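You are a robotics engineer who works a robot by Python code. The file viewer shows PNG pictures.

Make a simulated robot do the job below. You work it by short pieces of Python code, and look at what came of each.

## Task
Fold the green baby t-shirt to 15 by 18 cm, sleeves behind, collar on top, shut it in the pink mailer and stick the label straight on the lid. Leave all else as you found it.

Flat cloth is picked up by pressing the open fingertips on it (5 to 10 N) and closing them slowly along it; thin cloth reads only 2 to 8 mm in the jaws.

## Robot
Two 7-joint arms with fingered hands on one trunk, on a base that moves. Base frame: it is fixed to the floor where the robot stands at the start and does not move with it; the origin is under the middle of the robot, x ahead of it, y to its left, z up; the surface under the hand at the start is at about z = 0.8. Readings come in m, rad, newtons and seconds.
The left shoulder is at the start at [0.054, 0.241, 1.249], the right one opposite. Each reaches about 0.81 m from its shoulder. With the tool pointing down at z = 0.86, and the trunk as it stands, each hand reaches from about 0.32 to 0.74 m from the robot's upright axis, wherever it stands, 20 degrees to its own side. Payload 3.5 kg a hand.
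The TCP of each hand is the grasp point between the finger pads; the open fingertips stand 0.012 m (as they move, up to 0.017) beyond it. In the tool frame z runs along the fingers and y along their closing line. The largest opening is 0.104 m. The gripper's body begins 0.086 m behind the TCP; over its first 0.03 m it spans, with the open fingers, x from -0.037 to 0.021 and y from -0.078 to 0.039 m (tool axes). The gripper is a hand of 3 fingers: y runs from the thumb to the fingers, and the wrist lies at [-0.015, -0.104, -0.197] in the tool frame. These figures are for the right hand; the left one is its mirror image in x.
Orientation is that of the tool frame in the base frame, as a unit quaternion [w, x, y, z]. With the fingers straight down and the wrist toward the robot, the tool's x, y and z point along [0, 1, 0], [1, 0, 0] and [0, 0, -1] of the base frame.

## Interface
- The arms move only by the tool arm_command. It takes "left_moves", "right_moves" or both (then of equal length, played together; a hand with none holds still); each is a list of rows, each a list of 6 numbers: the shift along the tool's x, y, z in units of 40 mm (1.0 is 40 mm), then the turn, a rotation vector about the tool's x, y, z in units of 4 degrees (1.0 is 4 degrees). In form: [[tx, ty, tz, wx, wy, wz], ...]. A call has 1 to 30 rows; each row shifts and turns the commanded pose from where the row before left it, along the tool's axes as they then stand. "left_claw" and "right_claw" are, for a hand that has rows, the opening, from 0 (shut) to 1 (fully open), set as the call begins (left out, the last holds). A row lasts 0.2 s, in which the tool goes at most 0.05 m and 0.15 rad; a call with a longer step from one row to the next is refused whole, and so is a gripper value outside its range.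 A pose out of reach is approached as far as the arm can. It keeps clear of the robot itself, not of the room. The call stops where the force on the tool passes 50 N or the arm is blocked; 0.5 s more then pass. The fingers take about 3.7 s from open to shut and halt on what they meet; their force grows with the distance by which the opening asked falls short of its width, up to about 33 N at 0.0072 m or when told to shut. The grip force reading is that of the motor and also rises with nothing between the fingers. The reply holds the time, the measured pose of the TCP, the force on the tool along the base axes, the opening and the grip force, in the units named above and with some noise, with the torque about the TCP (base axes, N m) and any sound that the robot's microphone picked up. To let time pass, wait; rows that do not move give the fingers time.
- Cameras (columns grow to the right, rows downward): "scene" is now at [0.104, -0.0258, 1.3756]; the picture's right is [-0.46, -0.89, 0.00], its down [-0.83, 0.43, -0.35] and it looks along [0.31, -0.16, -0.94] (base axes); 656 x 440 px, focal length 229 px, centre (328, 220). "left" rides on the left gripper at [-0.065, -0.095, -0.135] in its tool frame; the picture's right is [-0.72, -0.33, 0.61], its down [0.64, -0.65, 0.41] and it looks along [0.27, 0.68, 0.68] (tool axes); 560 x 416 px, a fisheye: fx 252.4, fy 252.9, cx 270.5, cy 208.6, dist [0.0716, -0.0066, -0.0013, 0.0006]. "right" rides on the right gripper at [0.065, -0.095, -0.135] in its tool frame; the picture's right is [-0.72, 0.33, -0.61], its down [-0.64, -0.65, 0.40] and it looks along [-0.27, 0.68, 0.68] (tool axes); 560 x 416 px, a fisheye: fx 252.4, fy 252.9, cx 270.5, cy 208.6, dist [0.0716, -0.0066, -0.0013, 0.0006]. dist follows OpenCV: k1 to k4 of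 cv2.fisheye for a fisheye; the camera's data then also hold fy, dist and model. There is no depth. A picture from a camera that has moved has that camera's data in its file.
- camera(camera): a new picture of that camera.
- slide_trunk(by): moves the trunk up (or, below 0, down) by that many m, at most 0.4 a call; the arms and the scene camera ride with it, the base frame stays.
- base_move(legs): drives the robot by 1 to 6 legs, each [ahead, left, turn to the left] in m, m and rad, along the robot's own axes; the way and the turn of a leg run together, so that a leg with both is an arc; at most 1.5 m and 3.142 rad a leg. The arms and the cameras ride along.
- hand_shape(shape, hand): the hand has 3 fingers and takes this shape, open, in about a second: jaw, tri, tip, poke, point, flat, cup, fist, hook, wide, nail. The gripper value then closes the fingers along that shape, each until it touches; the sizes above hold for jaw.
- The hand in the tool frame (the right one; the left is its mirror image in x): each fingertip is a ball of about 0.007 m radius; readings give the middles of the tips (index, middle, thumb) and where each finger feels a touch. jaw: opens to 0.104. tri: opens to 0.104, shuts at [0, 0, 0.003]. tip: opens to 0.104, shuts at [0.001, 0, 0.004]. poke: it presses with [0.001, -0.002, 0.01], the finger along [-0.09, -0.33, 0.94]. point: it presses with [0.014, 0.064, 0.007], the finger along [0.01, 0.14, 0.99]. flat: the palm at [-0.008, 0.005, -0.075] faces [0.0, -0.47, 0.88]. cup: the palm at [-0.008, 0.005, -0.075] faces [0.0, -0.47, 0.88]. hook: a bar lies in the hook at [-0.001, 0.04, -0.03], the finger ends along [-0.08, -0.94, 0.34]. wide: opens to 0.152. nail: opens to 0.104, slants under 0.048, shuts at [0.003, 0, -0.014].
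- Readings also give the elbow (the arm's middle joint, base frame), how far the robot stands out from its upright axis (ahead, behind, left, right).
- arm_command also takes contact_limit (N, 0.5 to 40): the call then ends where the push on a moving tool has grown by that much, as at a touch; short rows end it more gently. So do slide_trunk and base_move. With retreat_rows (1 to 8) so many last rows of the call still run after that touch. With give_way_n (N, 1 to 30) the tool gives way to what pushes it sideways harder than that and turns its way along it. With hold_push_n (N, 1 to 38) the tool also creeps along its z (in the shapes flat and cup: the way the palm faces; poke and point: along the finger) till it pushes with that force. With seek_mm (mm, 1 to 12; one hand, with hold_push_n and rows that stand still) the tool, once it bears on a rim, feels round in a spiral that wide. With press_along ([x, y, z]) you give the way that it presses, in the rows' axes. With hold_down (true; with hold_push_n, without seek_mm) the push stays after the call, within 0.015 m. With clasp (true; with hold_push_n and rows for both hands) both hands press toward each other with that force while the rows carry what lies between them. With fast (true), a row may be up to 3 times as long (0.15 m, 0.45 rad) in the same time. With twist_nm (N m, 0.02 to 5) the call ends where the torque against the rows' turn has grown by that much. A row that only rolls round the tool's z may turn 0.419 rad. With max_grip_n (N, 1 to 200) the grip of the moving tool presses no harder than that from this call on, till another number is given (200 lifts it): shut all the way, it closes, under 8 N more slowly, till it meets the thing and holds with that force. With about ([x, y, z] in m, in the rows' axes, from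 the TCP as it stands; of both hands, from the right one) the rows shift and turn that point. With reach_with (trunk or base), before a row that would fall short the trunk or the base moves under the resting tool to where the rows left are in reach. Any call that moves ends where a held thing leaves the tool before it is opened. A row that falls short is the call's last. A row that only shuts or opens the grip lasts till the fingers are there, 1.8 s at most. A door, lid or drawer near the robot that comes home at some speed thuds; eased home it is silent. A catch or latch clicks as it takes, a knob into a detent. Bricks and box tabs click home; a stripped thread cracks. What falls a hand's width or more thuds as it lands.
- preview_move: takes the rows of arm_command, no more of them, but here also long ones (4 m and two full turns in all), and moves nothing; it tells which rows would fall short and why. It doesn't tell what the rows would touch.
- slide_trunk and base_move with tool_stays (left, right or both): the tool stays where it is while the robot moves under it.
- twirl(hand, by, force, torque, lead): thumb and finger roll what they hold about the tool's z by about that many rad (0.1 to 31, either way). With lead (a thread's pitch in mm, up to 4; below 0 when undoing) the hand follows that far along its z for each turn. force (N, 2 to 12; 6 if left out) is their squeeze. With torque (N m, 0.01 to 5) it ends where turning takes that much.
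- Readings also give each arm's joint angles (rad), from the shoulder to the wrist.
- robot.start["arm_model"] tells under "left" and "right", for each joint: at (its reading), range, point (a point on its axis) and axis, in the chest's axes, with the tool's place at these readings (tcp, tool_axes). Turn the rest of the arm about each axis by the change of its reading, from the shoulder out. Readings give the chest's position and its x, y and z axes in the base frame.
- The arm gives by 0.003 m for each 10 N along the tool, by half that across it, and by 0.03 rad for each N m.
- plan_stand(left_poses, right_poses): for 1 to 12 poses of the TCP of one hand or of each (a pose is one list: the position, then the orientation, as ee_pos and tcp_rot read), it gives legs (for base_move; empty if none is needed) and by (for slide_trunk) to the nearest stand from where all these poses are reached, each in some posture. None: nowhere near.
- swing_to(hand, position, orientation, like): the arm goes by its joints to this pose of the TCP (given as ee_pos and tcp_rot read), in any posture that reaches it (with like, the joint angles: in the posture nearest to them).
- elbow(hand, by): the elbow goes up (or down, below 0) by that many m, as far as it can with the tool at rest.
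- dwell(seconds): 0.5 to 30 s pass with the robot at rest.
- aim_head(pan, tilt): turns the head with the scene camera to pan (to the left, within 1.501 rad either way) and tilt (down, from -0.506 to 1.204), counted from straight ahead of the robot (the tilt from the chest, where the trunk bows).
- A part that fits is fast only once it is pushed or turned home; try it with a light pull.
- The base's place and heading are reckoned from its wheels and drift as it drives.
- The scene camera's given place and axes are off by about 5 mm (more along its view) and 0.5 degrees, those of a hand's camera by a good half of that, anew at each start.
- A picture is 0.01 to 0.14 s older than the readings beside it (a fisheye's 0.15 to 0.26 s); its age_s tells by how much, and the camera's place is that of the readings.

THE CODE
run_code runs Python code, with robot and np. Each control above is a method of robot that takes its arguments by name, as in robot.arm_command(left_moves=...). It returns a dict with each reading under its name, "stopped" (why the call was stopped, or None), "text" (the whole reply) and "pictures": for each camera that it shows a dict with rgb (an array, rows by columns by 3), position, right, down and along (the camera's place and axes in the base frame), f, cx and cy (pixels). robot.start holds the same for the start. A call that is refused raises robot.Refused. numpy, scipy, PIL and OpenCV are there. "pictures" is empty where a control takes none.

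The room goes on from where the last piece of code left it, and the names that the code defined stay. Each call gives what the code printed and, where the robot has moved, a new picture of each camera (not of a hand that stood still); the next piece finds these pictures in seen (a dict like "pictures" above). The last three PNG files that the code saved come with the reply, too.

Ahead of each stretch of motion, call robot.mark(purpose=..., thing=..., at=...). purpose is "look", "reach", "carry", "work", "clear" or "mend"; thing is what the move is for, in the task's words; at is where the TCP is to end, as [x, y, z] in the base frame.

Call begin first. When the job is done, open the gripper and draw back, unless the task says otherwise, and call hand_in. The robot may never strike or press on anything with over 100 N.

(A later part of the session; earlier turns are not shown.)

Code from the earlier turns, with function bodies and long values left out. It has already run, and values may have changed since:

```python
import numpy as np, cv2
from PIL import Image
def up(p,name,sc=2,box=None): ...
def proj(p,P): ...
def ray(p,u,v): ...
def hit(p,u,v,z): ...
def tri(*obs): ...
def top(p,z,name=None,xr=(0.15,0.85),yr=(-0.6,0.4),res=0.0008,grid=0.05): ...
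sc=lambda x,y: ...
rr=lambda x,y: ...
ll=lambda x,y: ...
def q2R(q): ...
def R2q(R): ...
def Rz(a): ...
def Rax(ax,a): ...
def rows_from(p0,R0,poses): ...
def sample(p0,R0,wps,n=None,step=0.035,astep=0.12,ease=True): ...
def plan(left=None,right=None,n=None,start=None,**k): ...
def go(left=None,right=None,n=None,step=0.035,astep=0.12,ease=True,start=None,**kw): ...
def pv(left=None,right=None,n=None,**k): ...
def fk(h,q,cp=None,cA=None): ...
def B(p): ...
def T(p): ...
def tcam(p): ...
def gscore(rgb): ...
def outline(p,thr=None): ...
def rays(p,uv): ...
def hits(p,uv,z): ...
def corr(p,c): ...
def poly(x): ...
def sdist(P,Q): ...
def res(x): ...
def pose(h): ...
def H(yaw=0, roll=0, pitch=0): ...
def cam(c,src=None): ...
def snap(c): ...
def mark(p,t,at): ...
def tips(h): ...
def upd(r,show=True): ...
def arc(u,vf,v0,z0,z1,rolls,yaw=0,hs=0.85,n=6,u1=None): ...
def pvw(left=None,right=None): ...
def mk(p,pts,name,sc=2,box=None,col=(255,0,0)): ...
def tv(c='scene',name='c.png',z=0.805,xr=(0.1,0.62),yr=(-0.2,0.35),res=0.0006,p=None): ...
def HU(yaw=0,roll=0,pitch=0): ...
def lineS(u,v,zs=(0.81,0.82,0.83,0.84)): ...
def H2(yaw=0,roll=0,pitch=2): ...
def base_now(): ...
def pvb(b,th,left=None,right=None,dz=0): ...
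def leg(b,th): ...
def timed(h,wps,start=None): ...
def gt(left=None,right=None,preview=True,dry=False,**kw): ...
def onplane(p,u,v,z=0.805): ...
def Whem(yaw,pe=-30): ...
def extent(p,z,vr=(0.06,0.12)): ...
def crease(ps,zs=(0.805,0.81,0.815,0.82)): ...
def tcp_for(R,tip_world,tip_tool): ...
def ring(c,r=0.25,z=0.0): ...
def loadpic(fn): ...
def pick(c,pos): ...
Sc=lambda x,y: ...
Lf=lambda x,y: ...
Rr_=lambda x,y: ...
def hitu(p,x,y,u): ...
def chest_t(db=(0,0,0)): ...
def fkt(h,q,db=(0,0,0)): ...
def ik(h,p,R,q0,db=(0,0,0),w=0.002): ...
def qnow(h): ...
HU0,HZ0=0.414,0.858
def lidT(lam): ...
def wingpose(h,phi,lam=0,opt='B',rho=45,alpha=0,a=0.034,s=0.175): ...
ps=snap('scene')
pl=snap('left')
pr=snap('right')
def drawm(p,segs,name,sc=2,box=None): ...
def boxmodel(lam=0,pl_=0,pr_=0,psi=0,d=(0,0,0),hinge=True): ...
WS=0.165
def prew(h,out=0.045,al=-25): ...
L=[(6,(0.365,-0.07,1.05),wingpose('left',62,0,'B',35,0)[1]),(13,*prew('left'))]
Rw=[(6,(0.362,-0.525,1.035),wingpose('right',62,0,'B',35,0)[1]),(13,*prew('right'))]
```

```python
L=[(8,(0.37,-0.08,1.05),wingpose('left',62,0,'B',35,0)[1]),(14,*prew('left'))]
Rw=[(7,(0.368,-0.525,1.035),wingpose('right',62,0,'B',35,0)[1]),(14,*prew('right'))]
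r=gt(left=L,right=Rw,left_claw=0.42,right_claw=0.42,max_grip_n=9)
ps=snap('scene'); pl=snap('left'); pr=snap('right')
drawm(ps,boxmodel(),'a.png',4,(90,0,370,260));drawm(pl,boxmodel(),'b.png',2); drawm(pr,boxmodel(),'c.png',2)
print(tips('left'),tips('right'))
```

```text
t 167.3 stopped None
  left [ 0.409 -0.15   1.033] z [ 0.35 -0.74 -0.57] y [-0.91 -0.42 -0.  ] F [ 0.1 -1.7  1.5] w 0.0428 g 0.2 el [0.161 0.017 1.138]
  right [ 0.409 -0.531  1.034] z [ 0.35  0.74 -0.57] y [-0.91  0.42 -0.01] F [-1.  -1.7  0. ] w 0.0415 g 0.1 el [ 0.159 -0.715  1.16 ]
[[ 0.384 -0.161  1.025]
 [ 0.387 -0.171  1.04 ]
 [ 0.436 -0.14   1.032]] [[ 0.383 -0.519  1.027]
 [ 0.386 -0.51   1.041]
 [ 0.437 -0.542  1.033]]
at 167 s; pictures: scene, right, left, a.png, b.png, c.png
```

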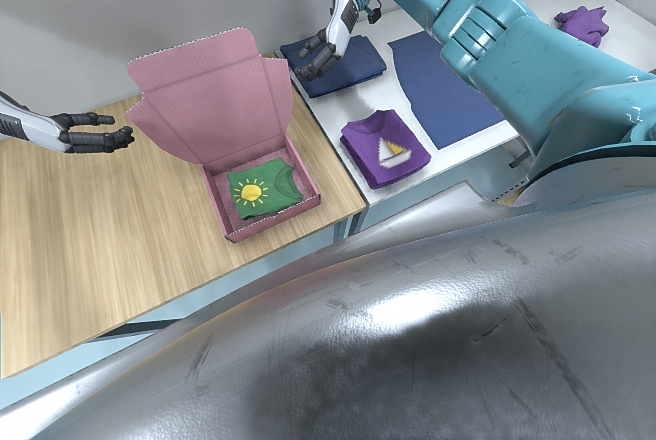

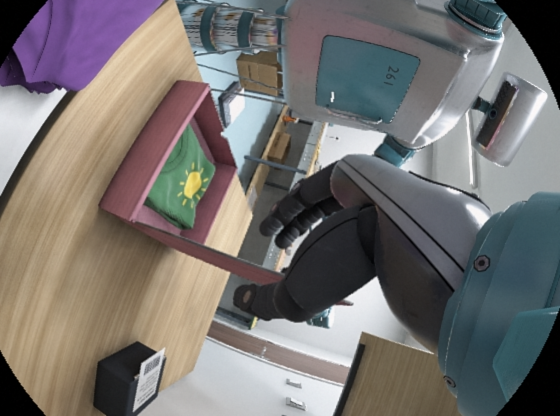

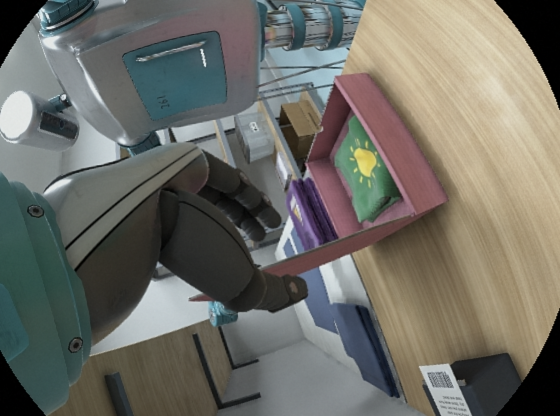

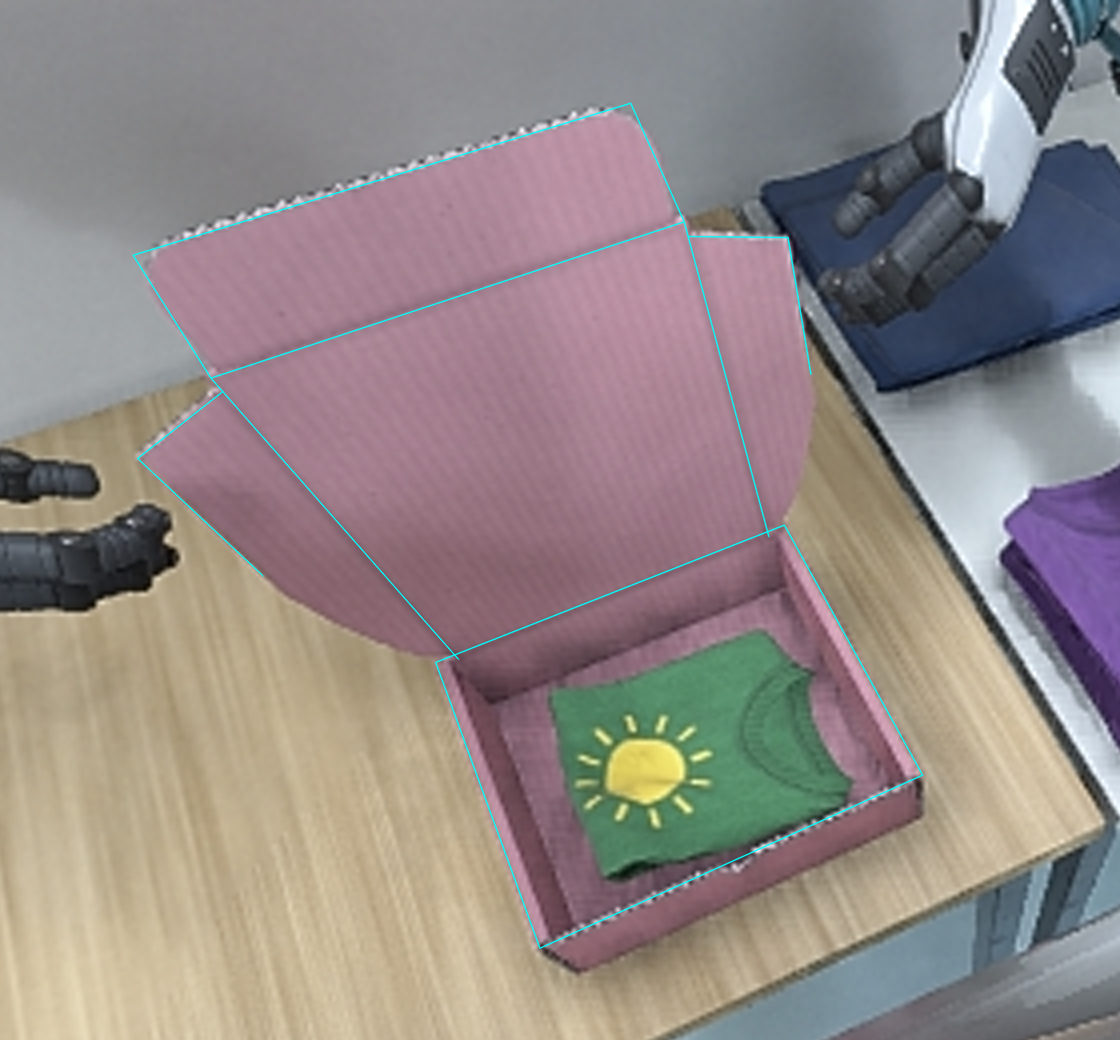

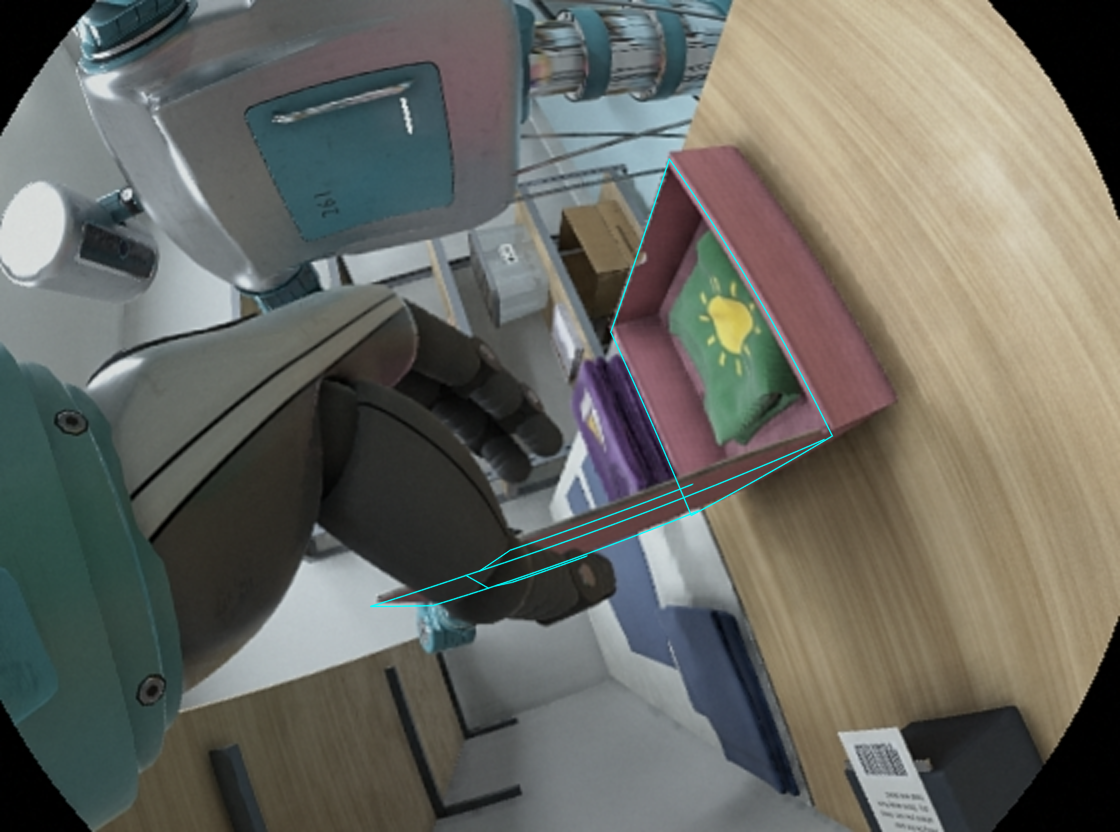

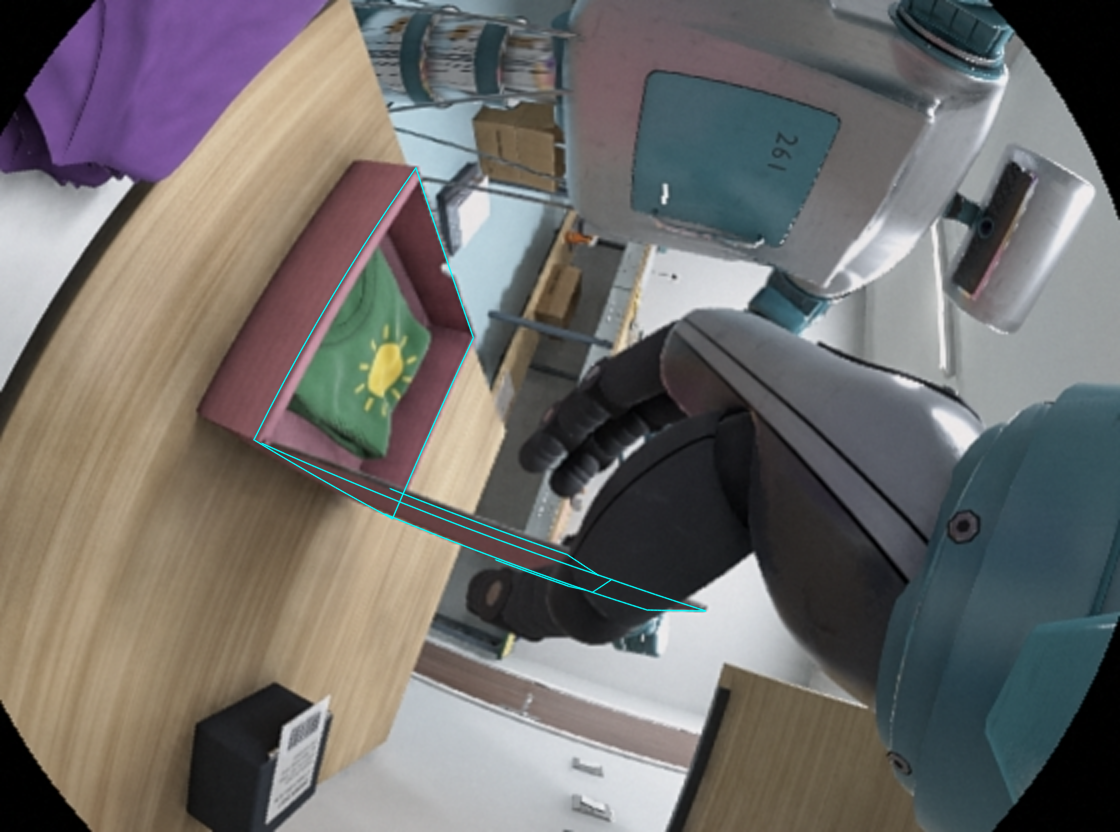

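```python
S6=dict(scene=ps,left=pl,right=pr)
def wp(h,phi,al,lam=0,rho=55,a=0.034): return wingpose(h,phi,lam,'B',rho,al,a=a,s=WS)
mark('reach','pink mailer',wp('right',10,-18)[0])
r=gt(left=[(5,*wp('left',3,-22,a=0.033))],right=[(5,*wp('right',3,-22,a=0.033))],left_claw=0.28,right_claw=0.28)
r=gt(left=[(3,None,None),(7,*wp('left',14,-14))],right=[(3,None,None),(7,*wp('right',14,-14))],left_claw=0,right_claw=0,max_grip_n=9)
print(r['text'])
```

```text
t 169.5 stopped None
  left [ 0.413 -0.197  1.023] z [ 0.35 -0.74 -0.57] y [-0.91 -0.42 -0.  ] F [ 0.  -1.3  1.5] w 0.0303 g 0.0 el [ 0.164 -0.002  1.126]
  right [ 0.412 -0.486  1.023] z [ 0.34  0.74 -0.57] y [-0.91  0.42  0.  ] F [-0.8 -2.2  0.7] w 0.029 g 0.0 el [ 0.165 -0.699  1.152]
t 172.8 stopped None
  left [ 0.406 -0.196  1.023] z [ 0.39 -0.72 -0.58] y [-0.88 -0.47  0.  ] F [ 0.8 -1.9  1.5] w 0.0032 g 9.2 el [0.149 0.01  1.11 ]
  right [ 0.406 -0.484  1.022] z [ 0.38  0.72 -0.57] y [-0.88  0.47  0.  ] F [-0.7 -1.9  0.3] w 0.0012 g 8.9 el [ 0.151 -0.716  1.143]
   left_touch [[-0.004, -0.0013, 0.0039], [0.0132, 0.0038, 0.0085], [-0.001, -0.0054, 0.0012]]
   right_touch [[0.0046, -0.0022, 0.0045], [-0.0121, 0.003, 0.0077], [0.0003, -0.0054, 0.0001]]
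clock: 172.8
left_ee_pos: [0.3684, -0.2593, 1.0229]
left_tcp_rot: [0.268, 0.722, -0.517, 0.374]
left_force: [0.5, -2.0, 1.5]
left_wrist_torque: [0.38, -0.01, -0.22]
left_gripper_width: 0.0032
left_finger_force: 9.2
left_shape: jaw
left_fingertips: [[-0.0049, 0.0037, 0.0028], [0.0098, 0.0068, 0.0041], [-0.0004, -0.0098, 0.0032]]
left_touch: [[-0.004, -0.0013, 0.0039], [0.0132, 0.0038, 0.0085], [-0.001, -0.0054, 0.0012]]
left_joint angles: [1.054, 0.415, -0.494, 0.986, 1.773, -1.768, -2.59]
left_elbow: [0.149, -0.014, 1.11]
right_ee_pos: [0.3222, -0.5439, 1.0225]
right_tcp_rot: [0.413, -0.394, 0.795, 0.206]
right_force: [-1.0, -1.8, 0.3]
right_wrist_torque: [0.18, -0.1, 0.01]
right_gripper_width: 0.0012
right_finger_force: 8.9
right_shape: jaw
right_fingertips: [[0.0059, 0.0029, 0.0035], [-0.0098, 0.0073, 0.0041], [0.0002, -0.0115, 0.0027]]
right_touch: [[0.0046, -0.0022, 0.0045], [-0.0121, 0.003, 0.0077], [0.0003, -0.0054, 0.0001]]
right_joint angles: [1.192, 0.539, -0.906, 0.956, 2.108, -1.607, -2.676]
right_elbow: [0.033, -0.731, 1.143]
left joints allow a turn about the tool's z of: [0.698, -2.094]
right joints allow a turn about the tool's z of: [2.618, -0.524]
trunk travel left (down, up): [-0.346, 0.408]
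robot x, y, heading: [-0.2019, -0.3081, -0.166]
stands out: [0.63, 0.24, 0.42, 0.45]
chest position: [-0.1695, -0.3153, 1.252]
chest axes: [[0.982, -0.164, -0.0935], [0.1647, 0.9863, 0.0], [0.0922, -0.0154, 0.9956]]
head pan, tilt: [-0.475, 1.21]
at 173 s; pictures: scene, right, left
```

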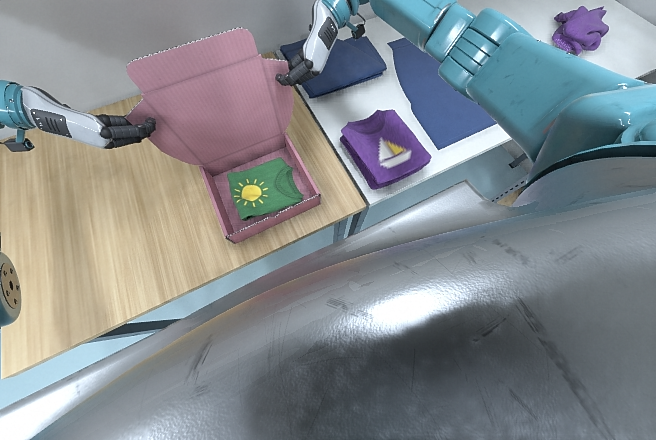

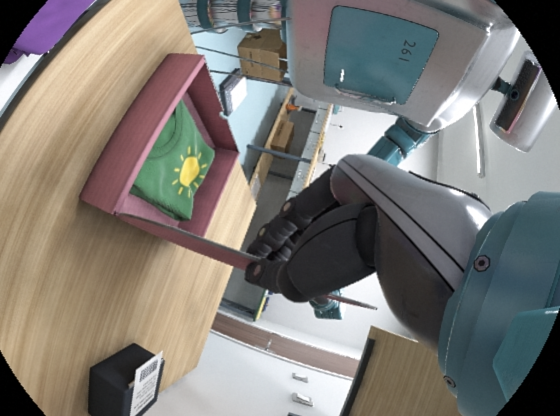

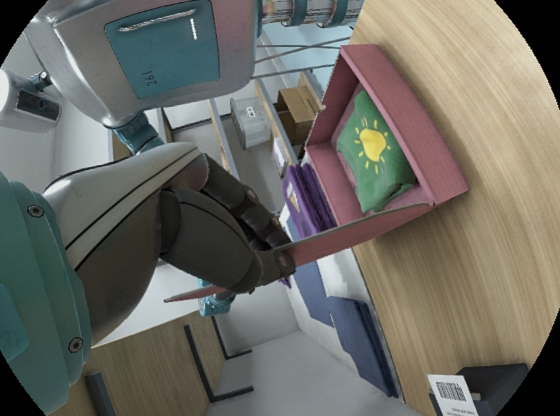

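```python
mark('work','pink mailer',wp('right',130,15)[0])
seq=[(2,26,-12),(4,42,-9),(6,60,-5)]
r=gt(left=[(k,*wp('left',f,a)) for k,f,a in seq],right=[(k,*wp('right',f,a)) for k,f,a in seq],contact_limit=8)
ps=snap('scene'); drawm(ps,boxmodel(0,60,60),'a.png',4,(90,0,370,260))
```

```text
t 174.5 stopped None
  left [ 0.385 -0.209  1.024] z [ 0.74 -0.34 -0.57] y [-0.42 -0.91 -0.  ] F [-0.5  4.8  1.1] w 0.0029 g 8.8 el [0.056 0.065 1.046]
  right [ 0.385 -0.471  1.023] z [ 0.75  0.34 -0.57] y [-0.42  0.91 -0.01] F [ 0.4 -8.2 -2.9] w 0.0008 g 9.1 el [ 0.069 -0.8    1.127]
   left_touch [[-0.0048, -0.0031, 0.0039], [0.0124, 0.0009, 0.0064], [-0.0013, -0.0061, 0.0006]]
   right_touch [[0.0052, -0.0034, 0.0047], [-0.011, 0.0006, 0.0045], [0.0013, -0.0058, 0.0027]]
at 175 s; pictures: scene, right, left, a.png
```

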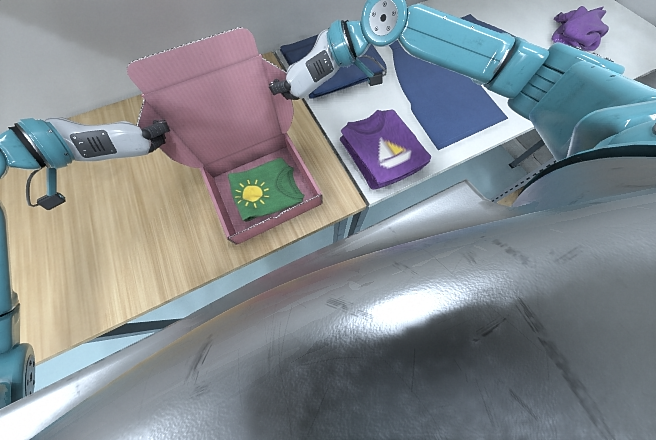

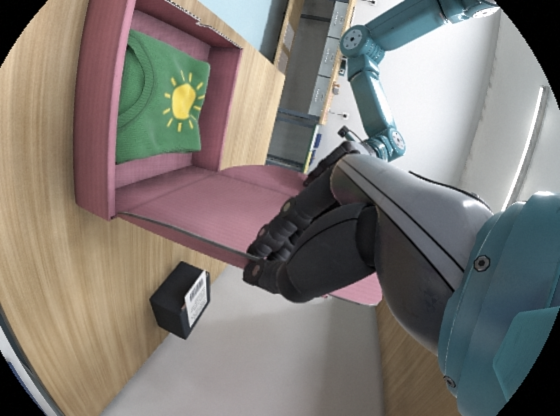

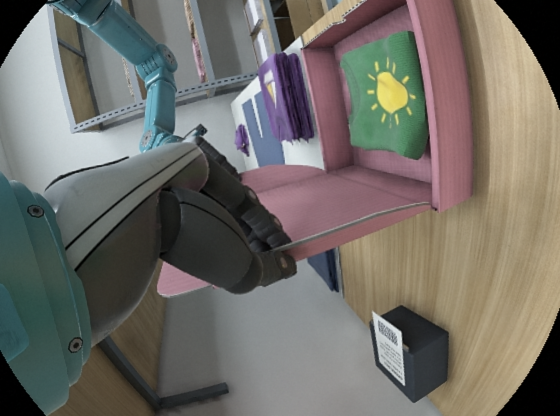

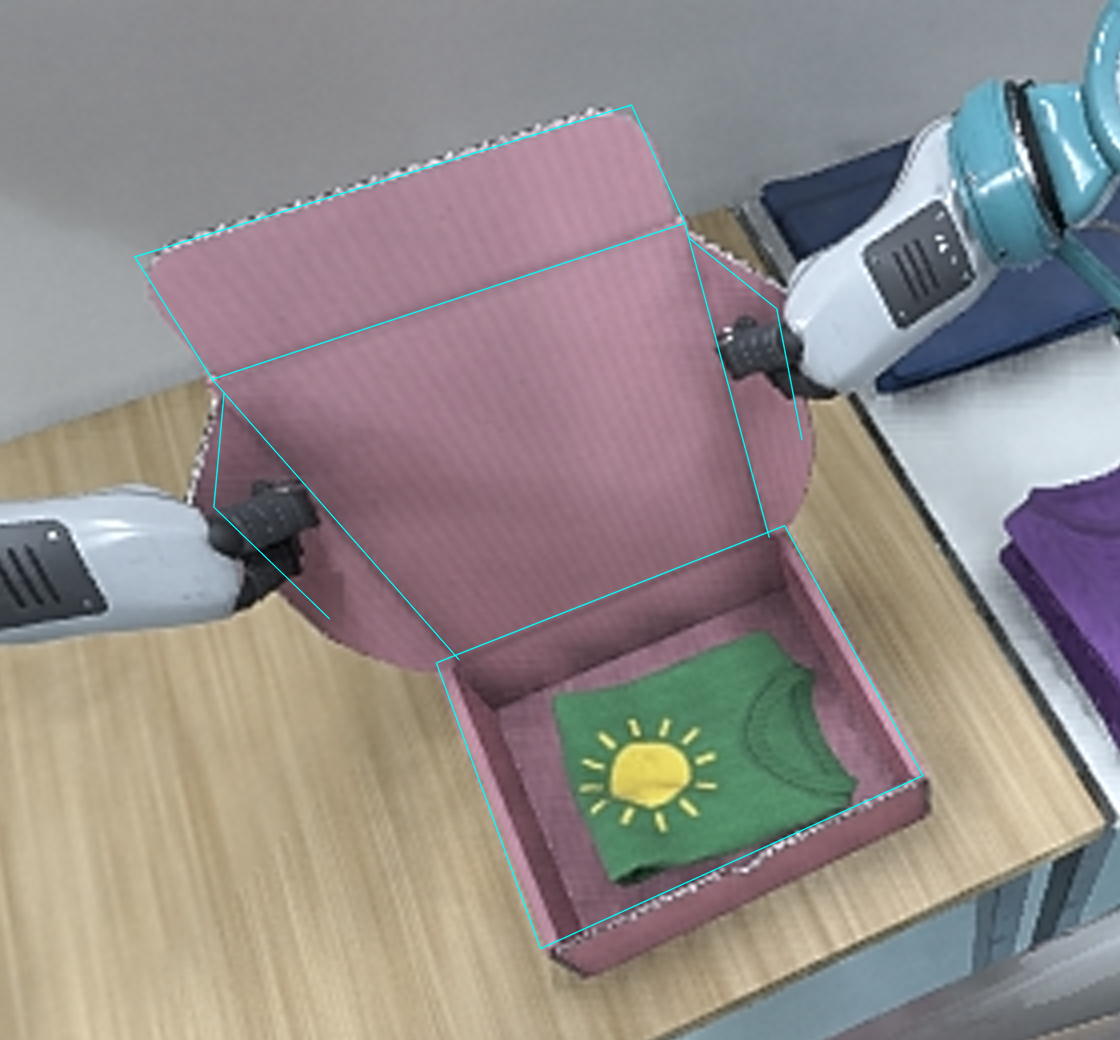

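```python
seq=[(2,78,-4),(4,96,0),(6,114,6),(8,130,14)]
r=gt(left=[(k,*wp('left',f,a)) for k,f,a in seq],right=[(k,*wp('right',f,a)) for k,f,a in seq],contact_limit=10)
ps=snap('scene'); drawm(ps,boxmodel(0,130,130),'a.png',4,(90,0,370,260))
print(tips('left'),tips('right'))
```

```text
t 176.9 stopped None
  left [ 0.388 -0.25   1.023] z [ 0.74  0.36 -0.57] y [ 0.44 -0.9   0.01] F [-0.7  5.1  0.7] w 0.0025 g 9.0 el [ 0.046 -0.059  0.985]
  right [ 0.387 -0.43   1.024] z [ 0.74 -0.35 -0.57] y [0.44 0.9  0.01] F [ 0.3 -7.9 -5.4] w 0.0 g 9.1 el [ 0.092 -0.691  1.04 ]
   left_touch [[-0.0055, -0.0017, 0.0036], [0.0108, -0.0019, 0.0034], [-0.0006, -0.005, 0.002]]
   right_touch [[0.0064, -0.001, 0.003], [-0.0099, -0.0015, 0.002], [0.0005, -0.0055, 0.0044]]
[[ 0.389 -0.254  1.017]
 [ 0.398 -0.251  1.03 ]
 [ 0.385 -0.241  1.021]] [[ 0.388 -0.426  1.016]
 [ 0.397 -0.43   1.032]
 [ 0.385 -0.44   1.021]]
at 177 s; pictures: scene, right, left, a.png
```

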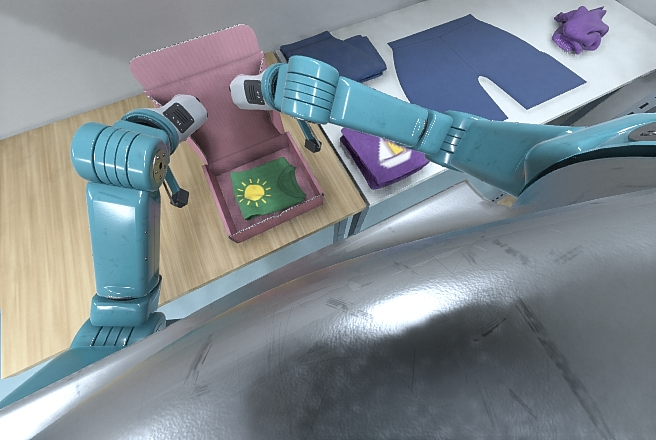

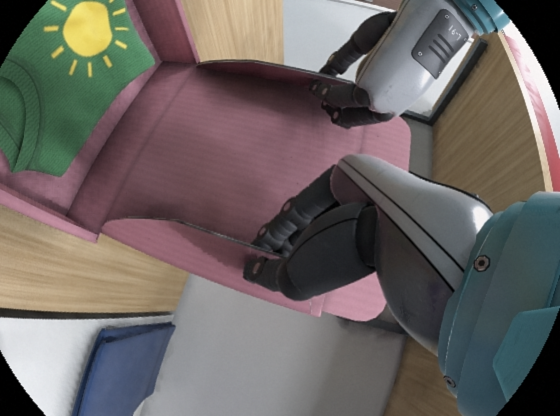

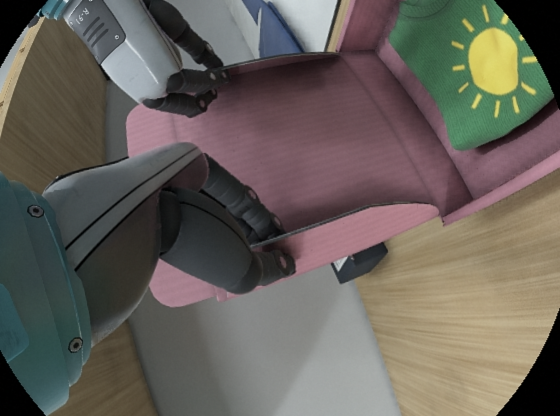

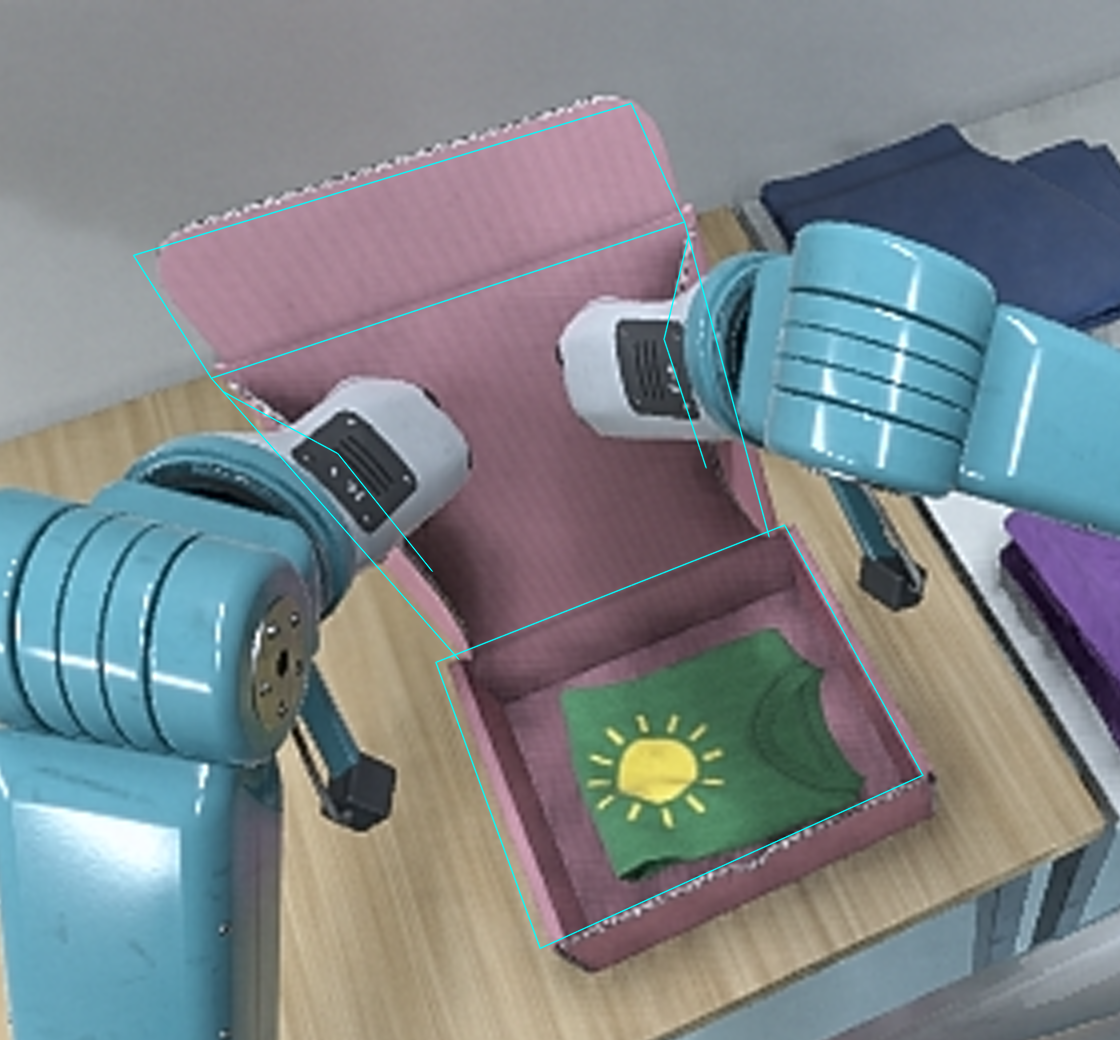

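```python
pl=snap('left'); pr=snap('right')
drawm(pl,boxmodel(-1,120,120,d=(0,-0.005,0)),'b.png',2); drawm(pr,boxmodel(-1,120,120,d=(0,-0.005,0)),'c.png',2)
up(ps,'a.png',8,(195,125,335,250))
```

```text
at 177 s; pictures: b.png, c.png, a.png
```

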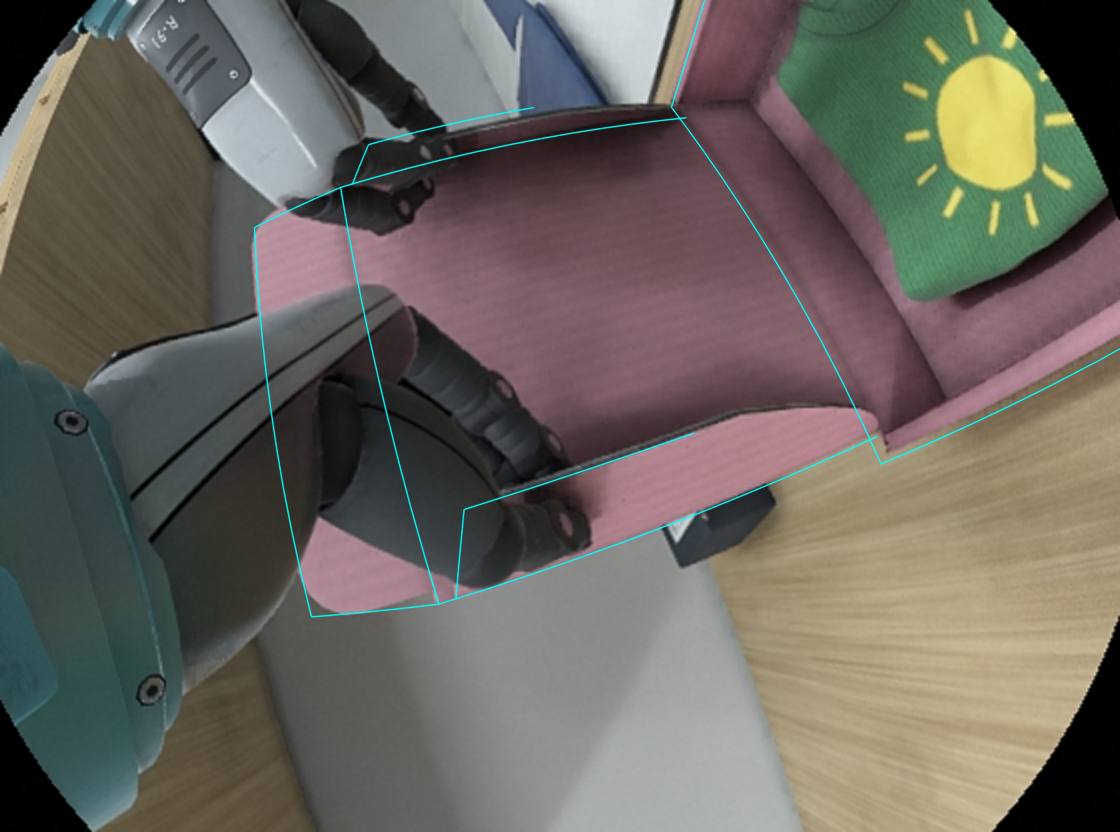

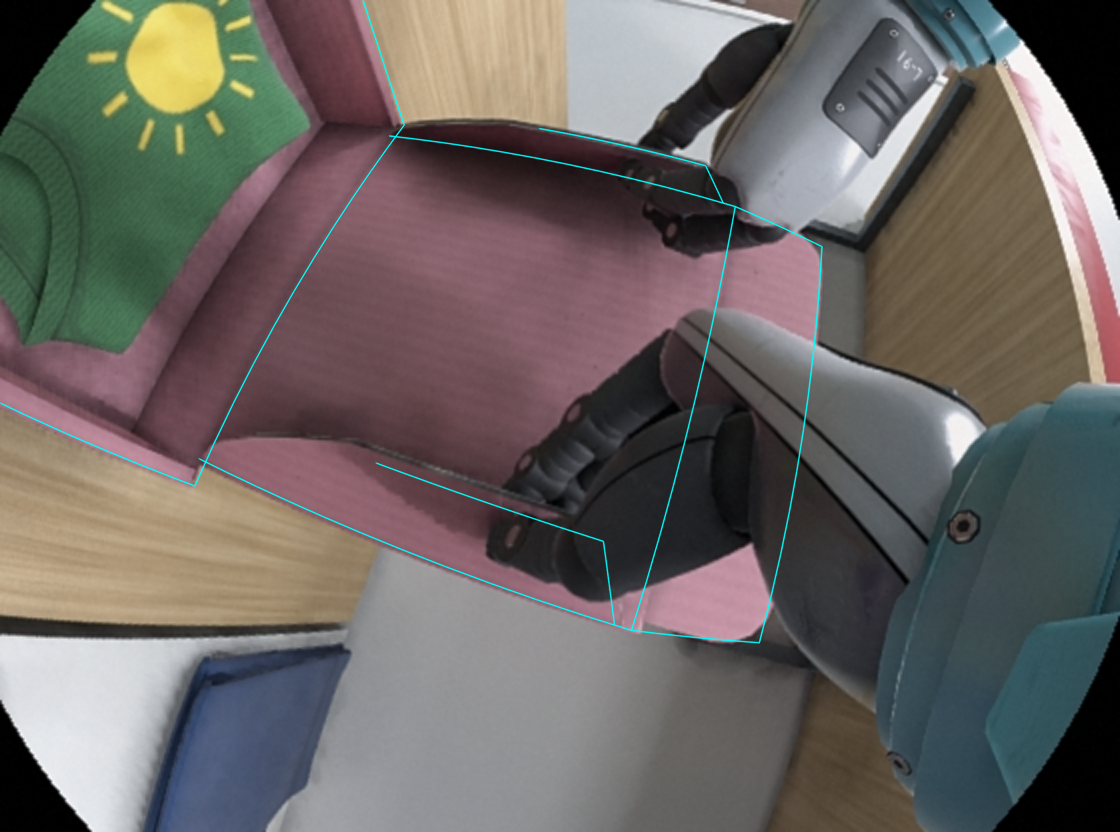

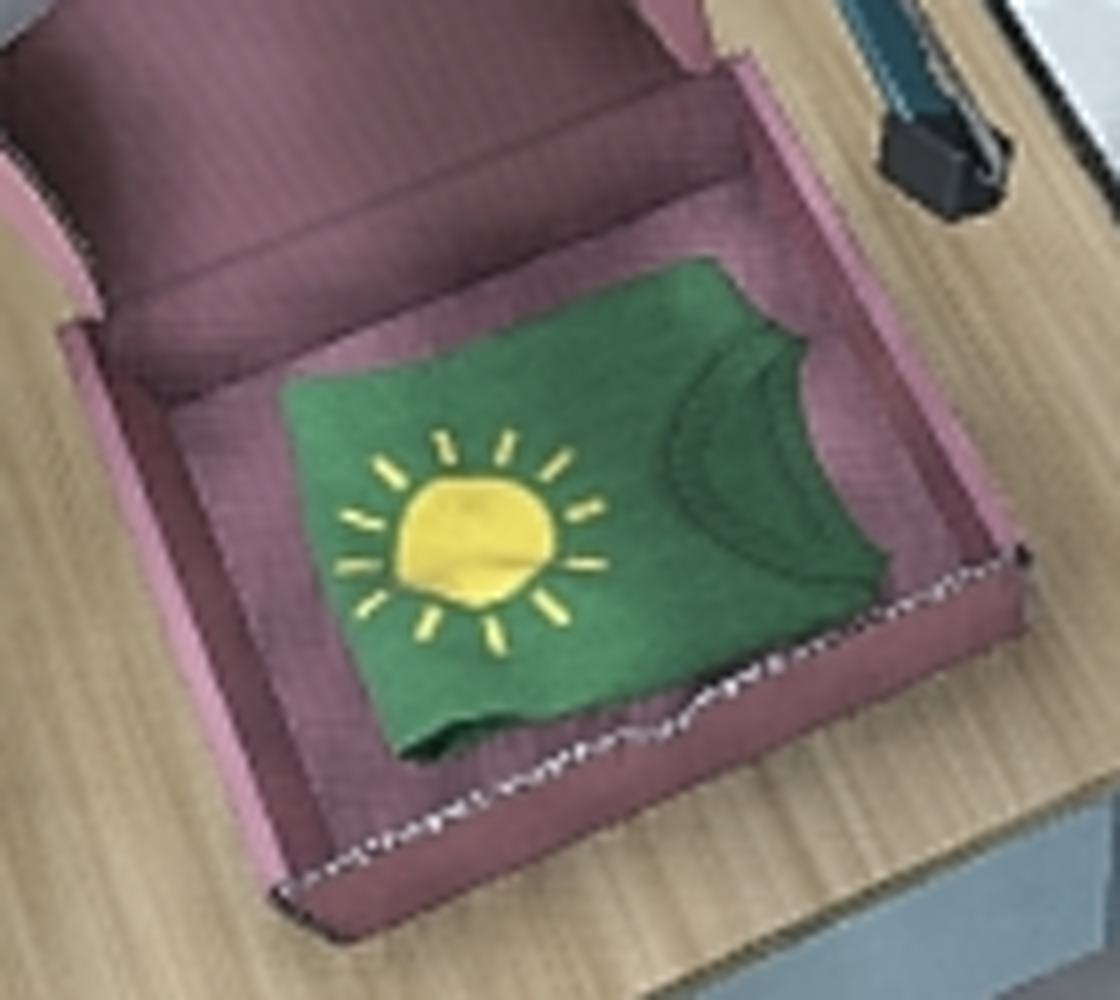

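```python
mark('work','pink mailer',wp('right',110,8)[0])
seq=[(3,110,8)]
r=gt(left=[(k,*wp('left',f,a)) for k,f,a in seq]+[(5,None,None)],right=[(k,*wp('right',f,a)) for k,f,a in seq]+[(5,None,None)])
pl=snap('left'); pr=snap('right')
drawm(pl,boxmodel(-1,105,105,d=(0,-0.005,0)),'b.png',2); drawm(pr,boxmodel(-1,105,105,d=(0,-0.005,0)),'c.png',2)
```

```text
t 178.2 stopped None
  left [ 0.381 -0.243  1.023] z [ 0.8   0.17 -0.57] y [ 0.21 -0.98  0.  ] F [-0.4  2.6  1.3] w 0.0025 g 9.1 el [ 0.044 -0.006  0.997]
  right [ 0.382 -0.439  1.023] z [ 0.8  -0.17 -0.57] y [ 0.21  0.98 -0.  ] F [ 0.3 -6.  -4.6] w 0.0 g 9.3 el [ 0.079 -0.741  1.064]
   left_mean force [-0.21, 2.51, 1.16]
   left_touch [[-0.0069, -0.0007, 0.0032], [0.0112, -0.0022, 0.003], [-0.0001, -0.0034, 0.0032]]
   right_mean force [-0.9, -5.4, -5.04]
   right_touch [[0.0077, 0.0002, 0.0034], [-0.0103, -0.0013, 0.0016], [0.0009, -0.004, 0.0037]]
at 178 s; pictures: scene, right, left, b.png, c.png
```

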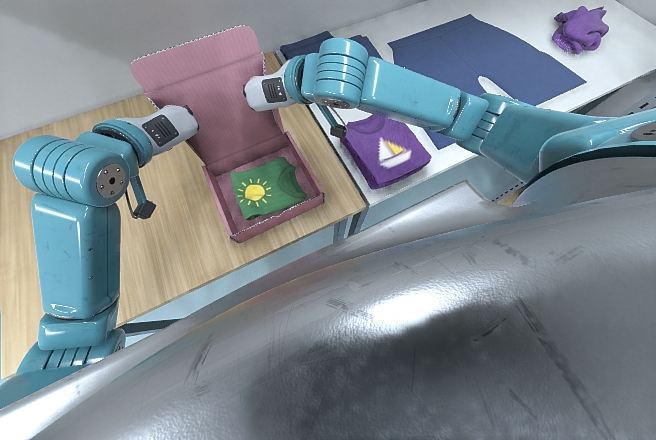

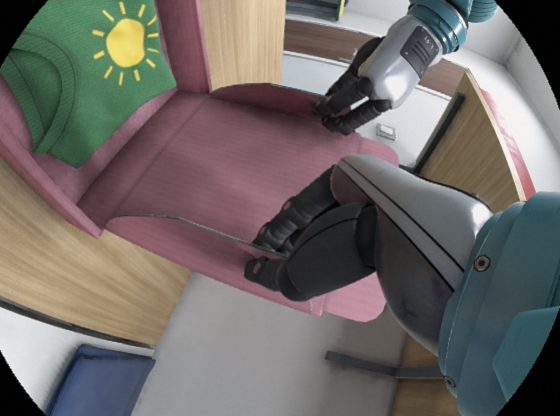

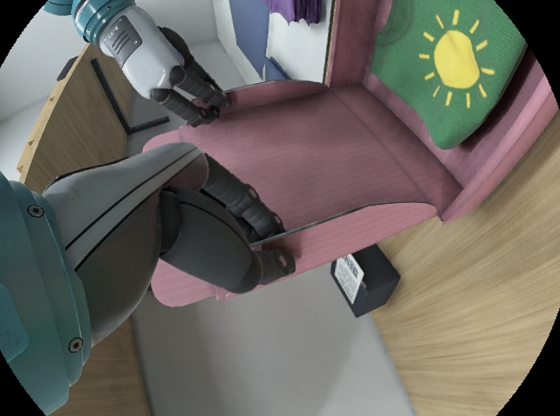

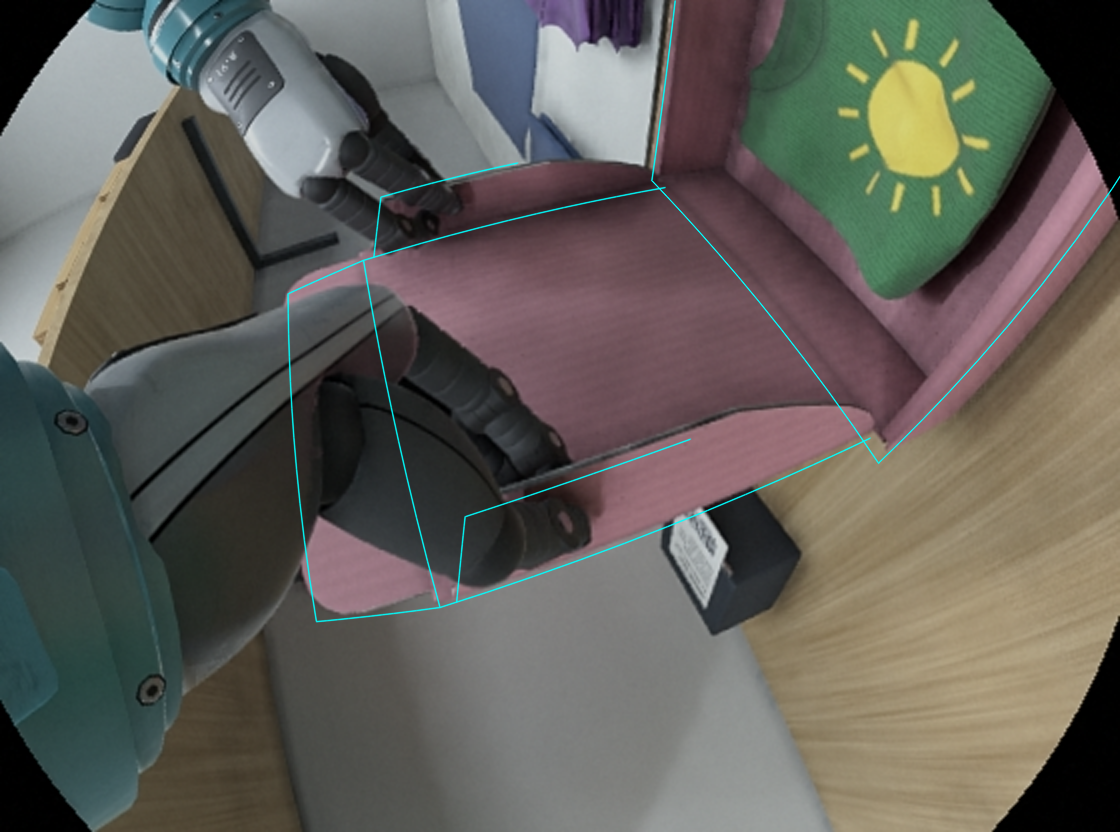

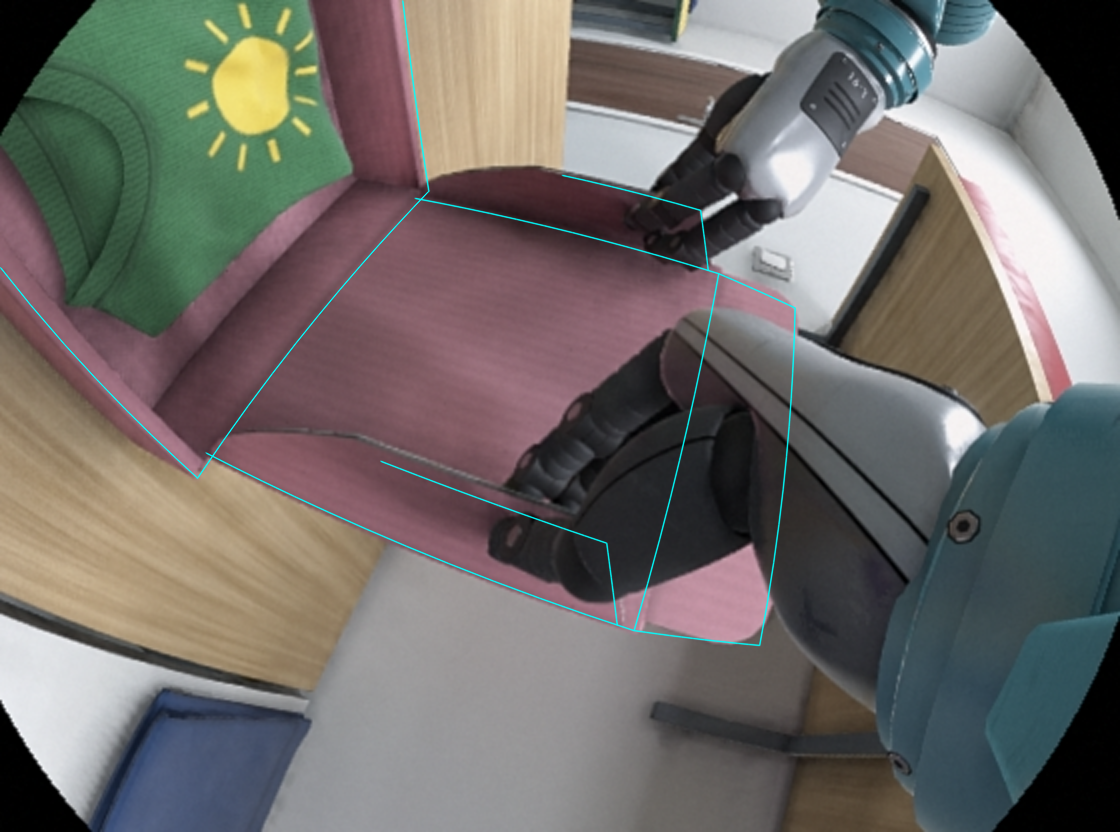

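```python
def wq(h,phi,al,du=0,dv=0):
    p,R=wp(h,phi,al); return p+np.array([du,dv,0]),R
mark('work','pink mailer',wq('right',142,20,-0.003)[0])
seq=[(2,126,12,0),(5,142,20,-0.003),(8,142,20,-0.003)]
r=gt(left=[(k,*wq('left',f,a,du)) for k,f,a,du in seq],right=[(k,*wq('right',f,a,du)) for k,f,a,du in seq])
pl=snap('left'); pr=snap('right')
drawm(pl,boxmodel(-1,133,133,d=(0,-0.006,0.002)),'a.png',2)
seq=[(3,118,12,0),(6,96,4,0)]
r=gt(left=[(k,*wq('left',f,a,du,-0.002)) for k,f,a,du in seq],right=[(k,*wq('right',f,a,du,-0.002)) for k,f,a,du in seq])
mark('clear','pink mailer',wq('right',96,4)[0])
r=gt(left=[(4,None,None)],right=[(4,None,None)],left_claw=0.25,right_claw=0.25)
pl=snap('left'); pr=snap('right')
drawm(pl,boxmodel(0,92,92,d=(0,-0.006,0.002)),'b.png',2); drawm(pr,boxmodel(0,92,92,d=(0,-0.006,0.002)),'c.png',2)
```

```text
t 179.8 stopped None
  left [ 0.391 -0.255  1.023] z [ 0.7   0.43 -0.57] y [ 0.53 -0.85 -0.  ] F [-0.9  6.4  2.1] w 0.0025 g 8.9 el [ 0.062 -0.063  0.994]
  right [ 0.391 -0.427  1.022] z [ 0.69 -0.43 -0.57] y [ 0.53  0.85 -0.  ] F [-0.1 -7.7 -6.3] w 0.0 g 9.2 el [ 0.099 -0.667  1.035]
   left_mean force [0.33, 6.55, 2.0]
   left_touch [[-0.0068, -0.0007, 0.0015], [0.0102, -0.0017, 0.003], [-0.0002, -0.0051, 0.0024]]
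   right_mean force [-1.05, -7.69, -6.56]
   right_touch [[0.006, -0.0006, 0.0032], [-0.0098, -0.003, 0.0018], [-0.0011, -0.0055, 0.0036]]
t 181.5 stopped None
  left [ 0.38  -0.236  1.022] z [ 0.82  0.03 -0.58] y [ 0.04 -1.    0.  ] F [-1.   0.7  0.5] w 0.0024 g 8.9 el [0.052 0.049 1.03 ]
  right [ 0.38  -0.448  1.024] z [ 0.82 -0.03 -0.57] y [0.04 1.   0.  ] F [-0.1 -4.  -3.8] w 0.0008 g 9.1 el [ 0.071 -0.774  1.089]
   left_touch [[-0.0066, -0.0002, 0.0038], [0.0124, -0.0007, 0.0036], [-0.0009, -0.0029, 0.0019]]
   right_touch [[0.0057, 0.0003, 0.0041], [-0.0094, -0.0009, 0.0043], [-0.0018, -0.0028, 0.0028]]
t 184.0 stopped None
  left [ 0.38  -0.236  1.022] z [ 0.82  0.03 -0.58] y [ 0.04 -1.    0.  ] F [-0.6  0.4  0.5] w 0.0238 g 0.1 el [0.052 0.049 1.03 ]
  right [ 0.38  -0.449  1.023] z [ 0.82 -0.03 -0.57] y [0.04 1.   0.  ] F [-0.2 -3.7 -3.7] w 0.027 g 0.1 el [ 0.071 -0.774  1.089]
   left_mean force [-0.79, 0.18, 0.48]
   left_touch [None, None, [-0.0005, -0.0129, 0.001]]
   right_mean force [-0.67, -3.5, -3.53]
   right_touch [None, None, [0.0011, -0.0163, 0.0019]]
at 184 s; pictures: scene, right, left, a.png, b.png, c.png
```

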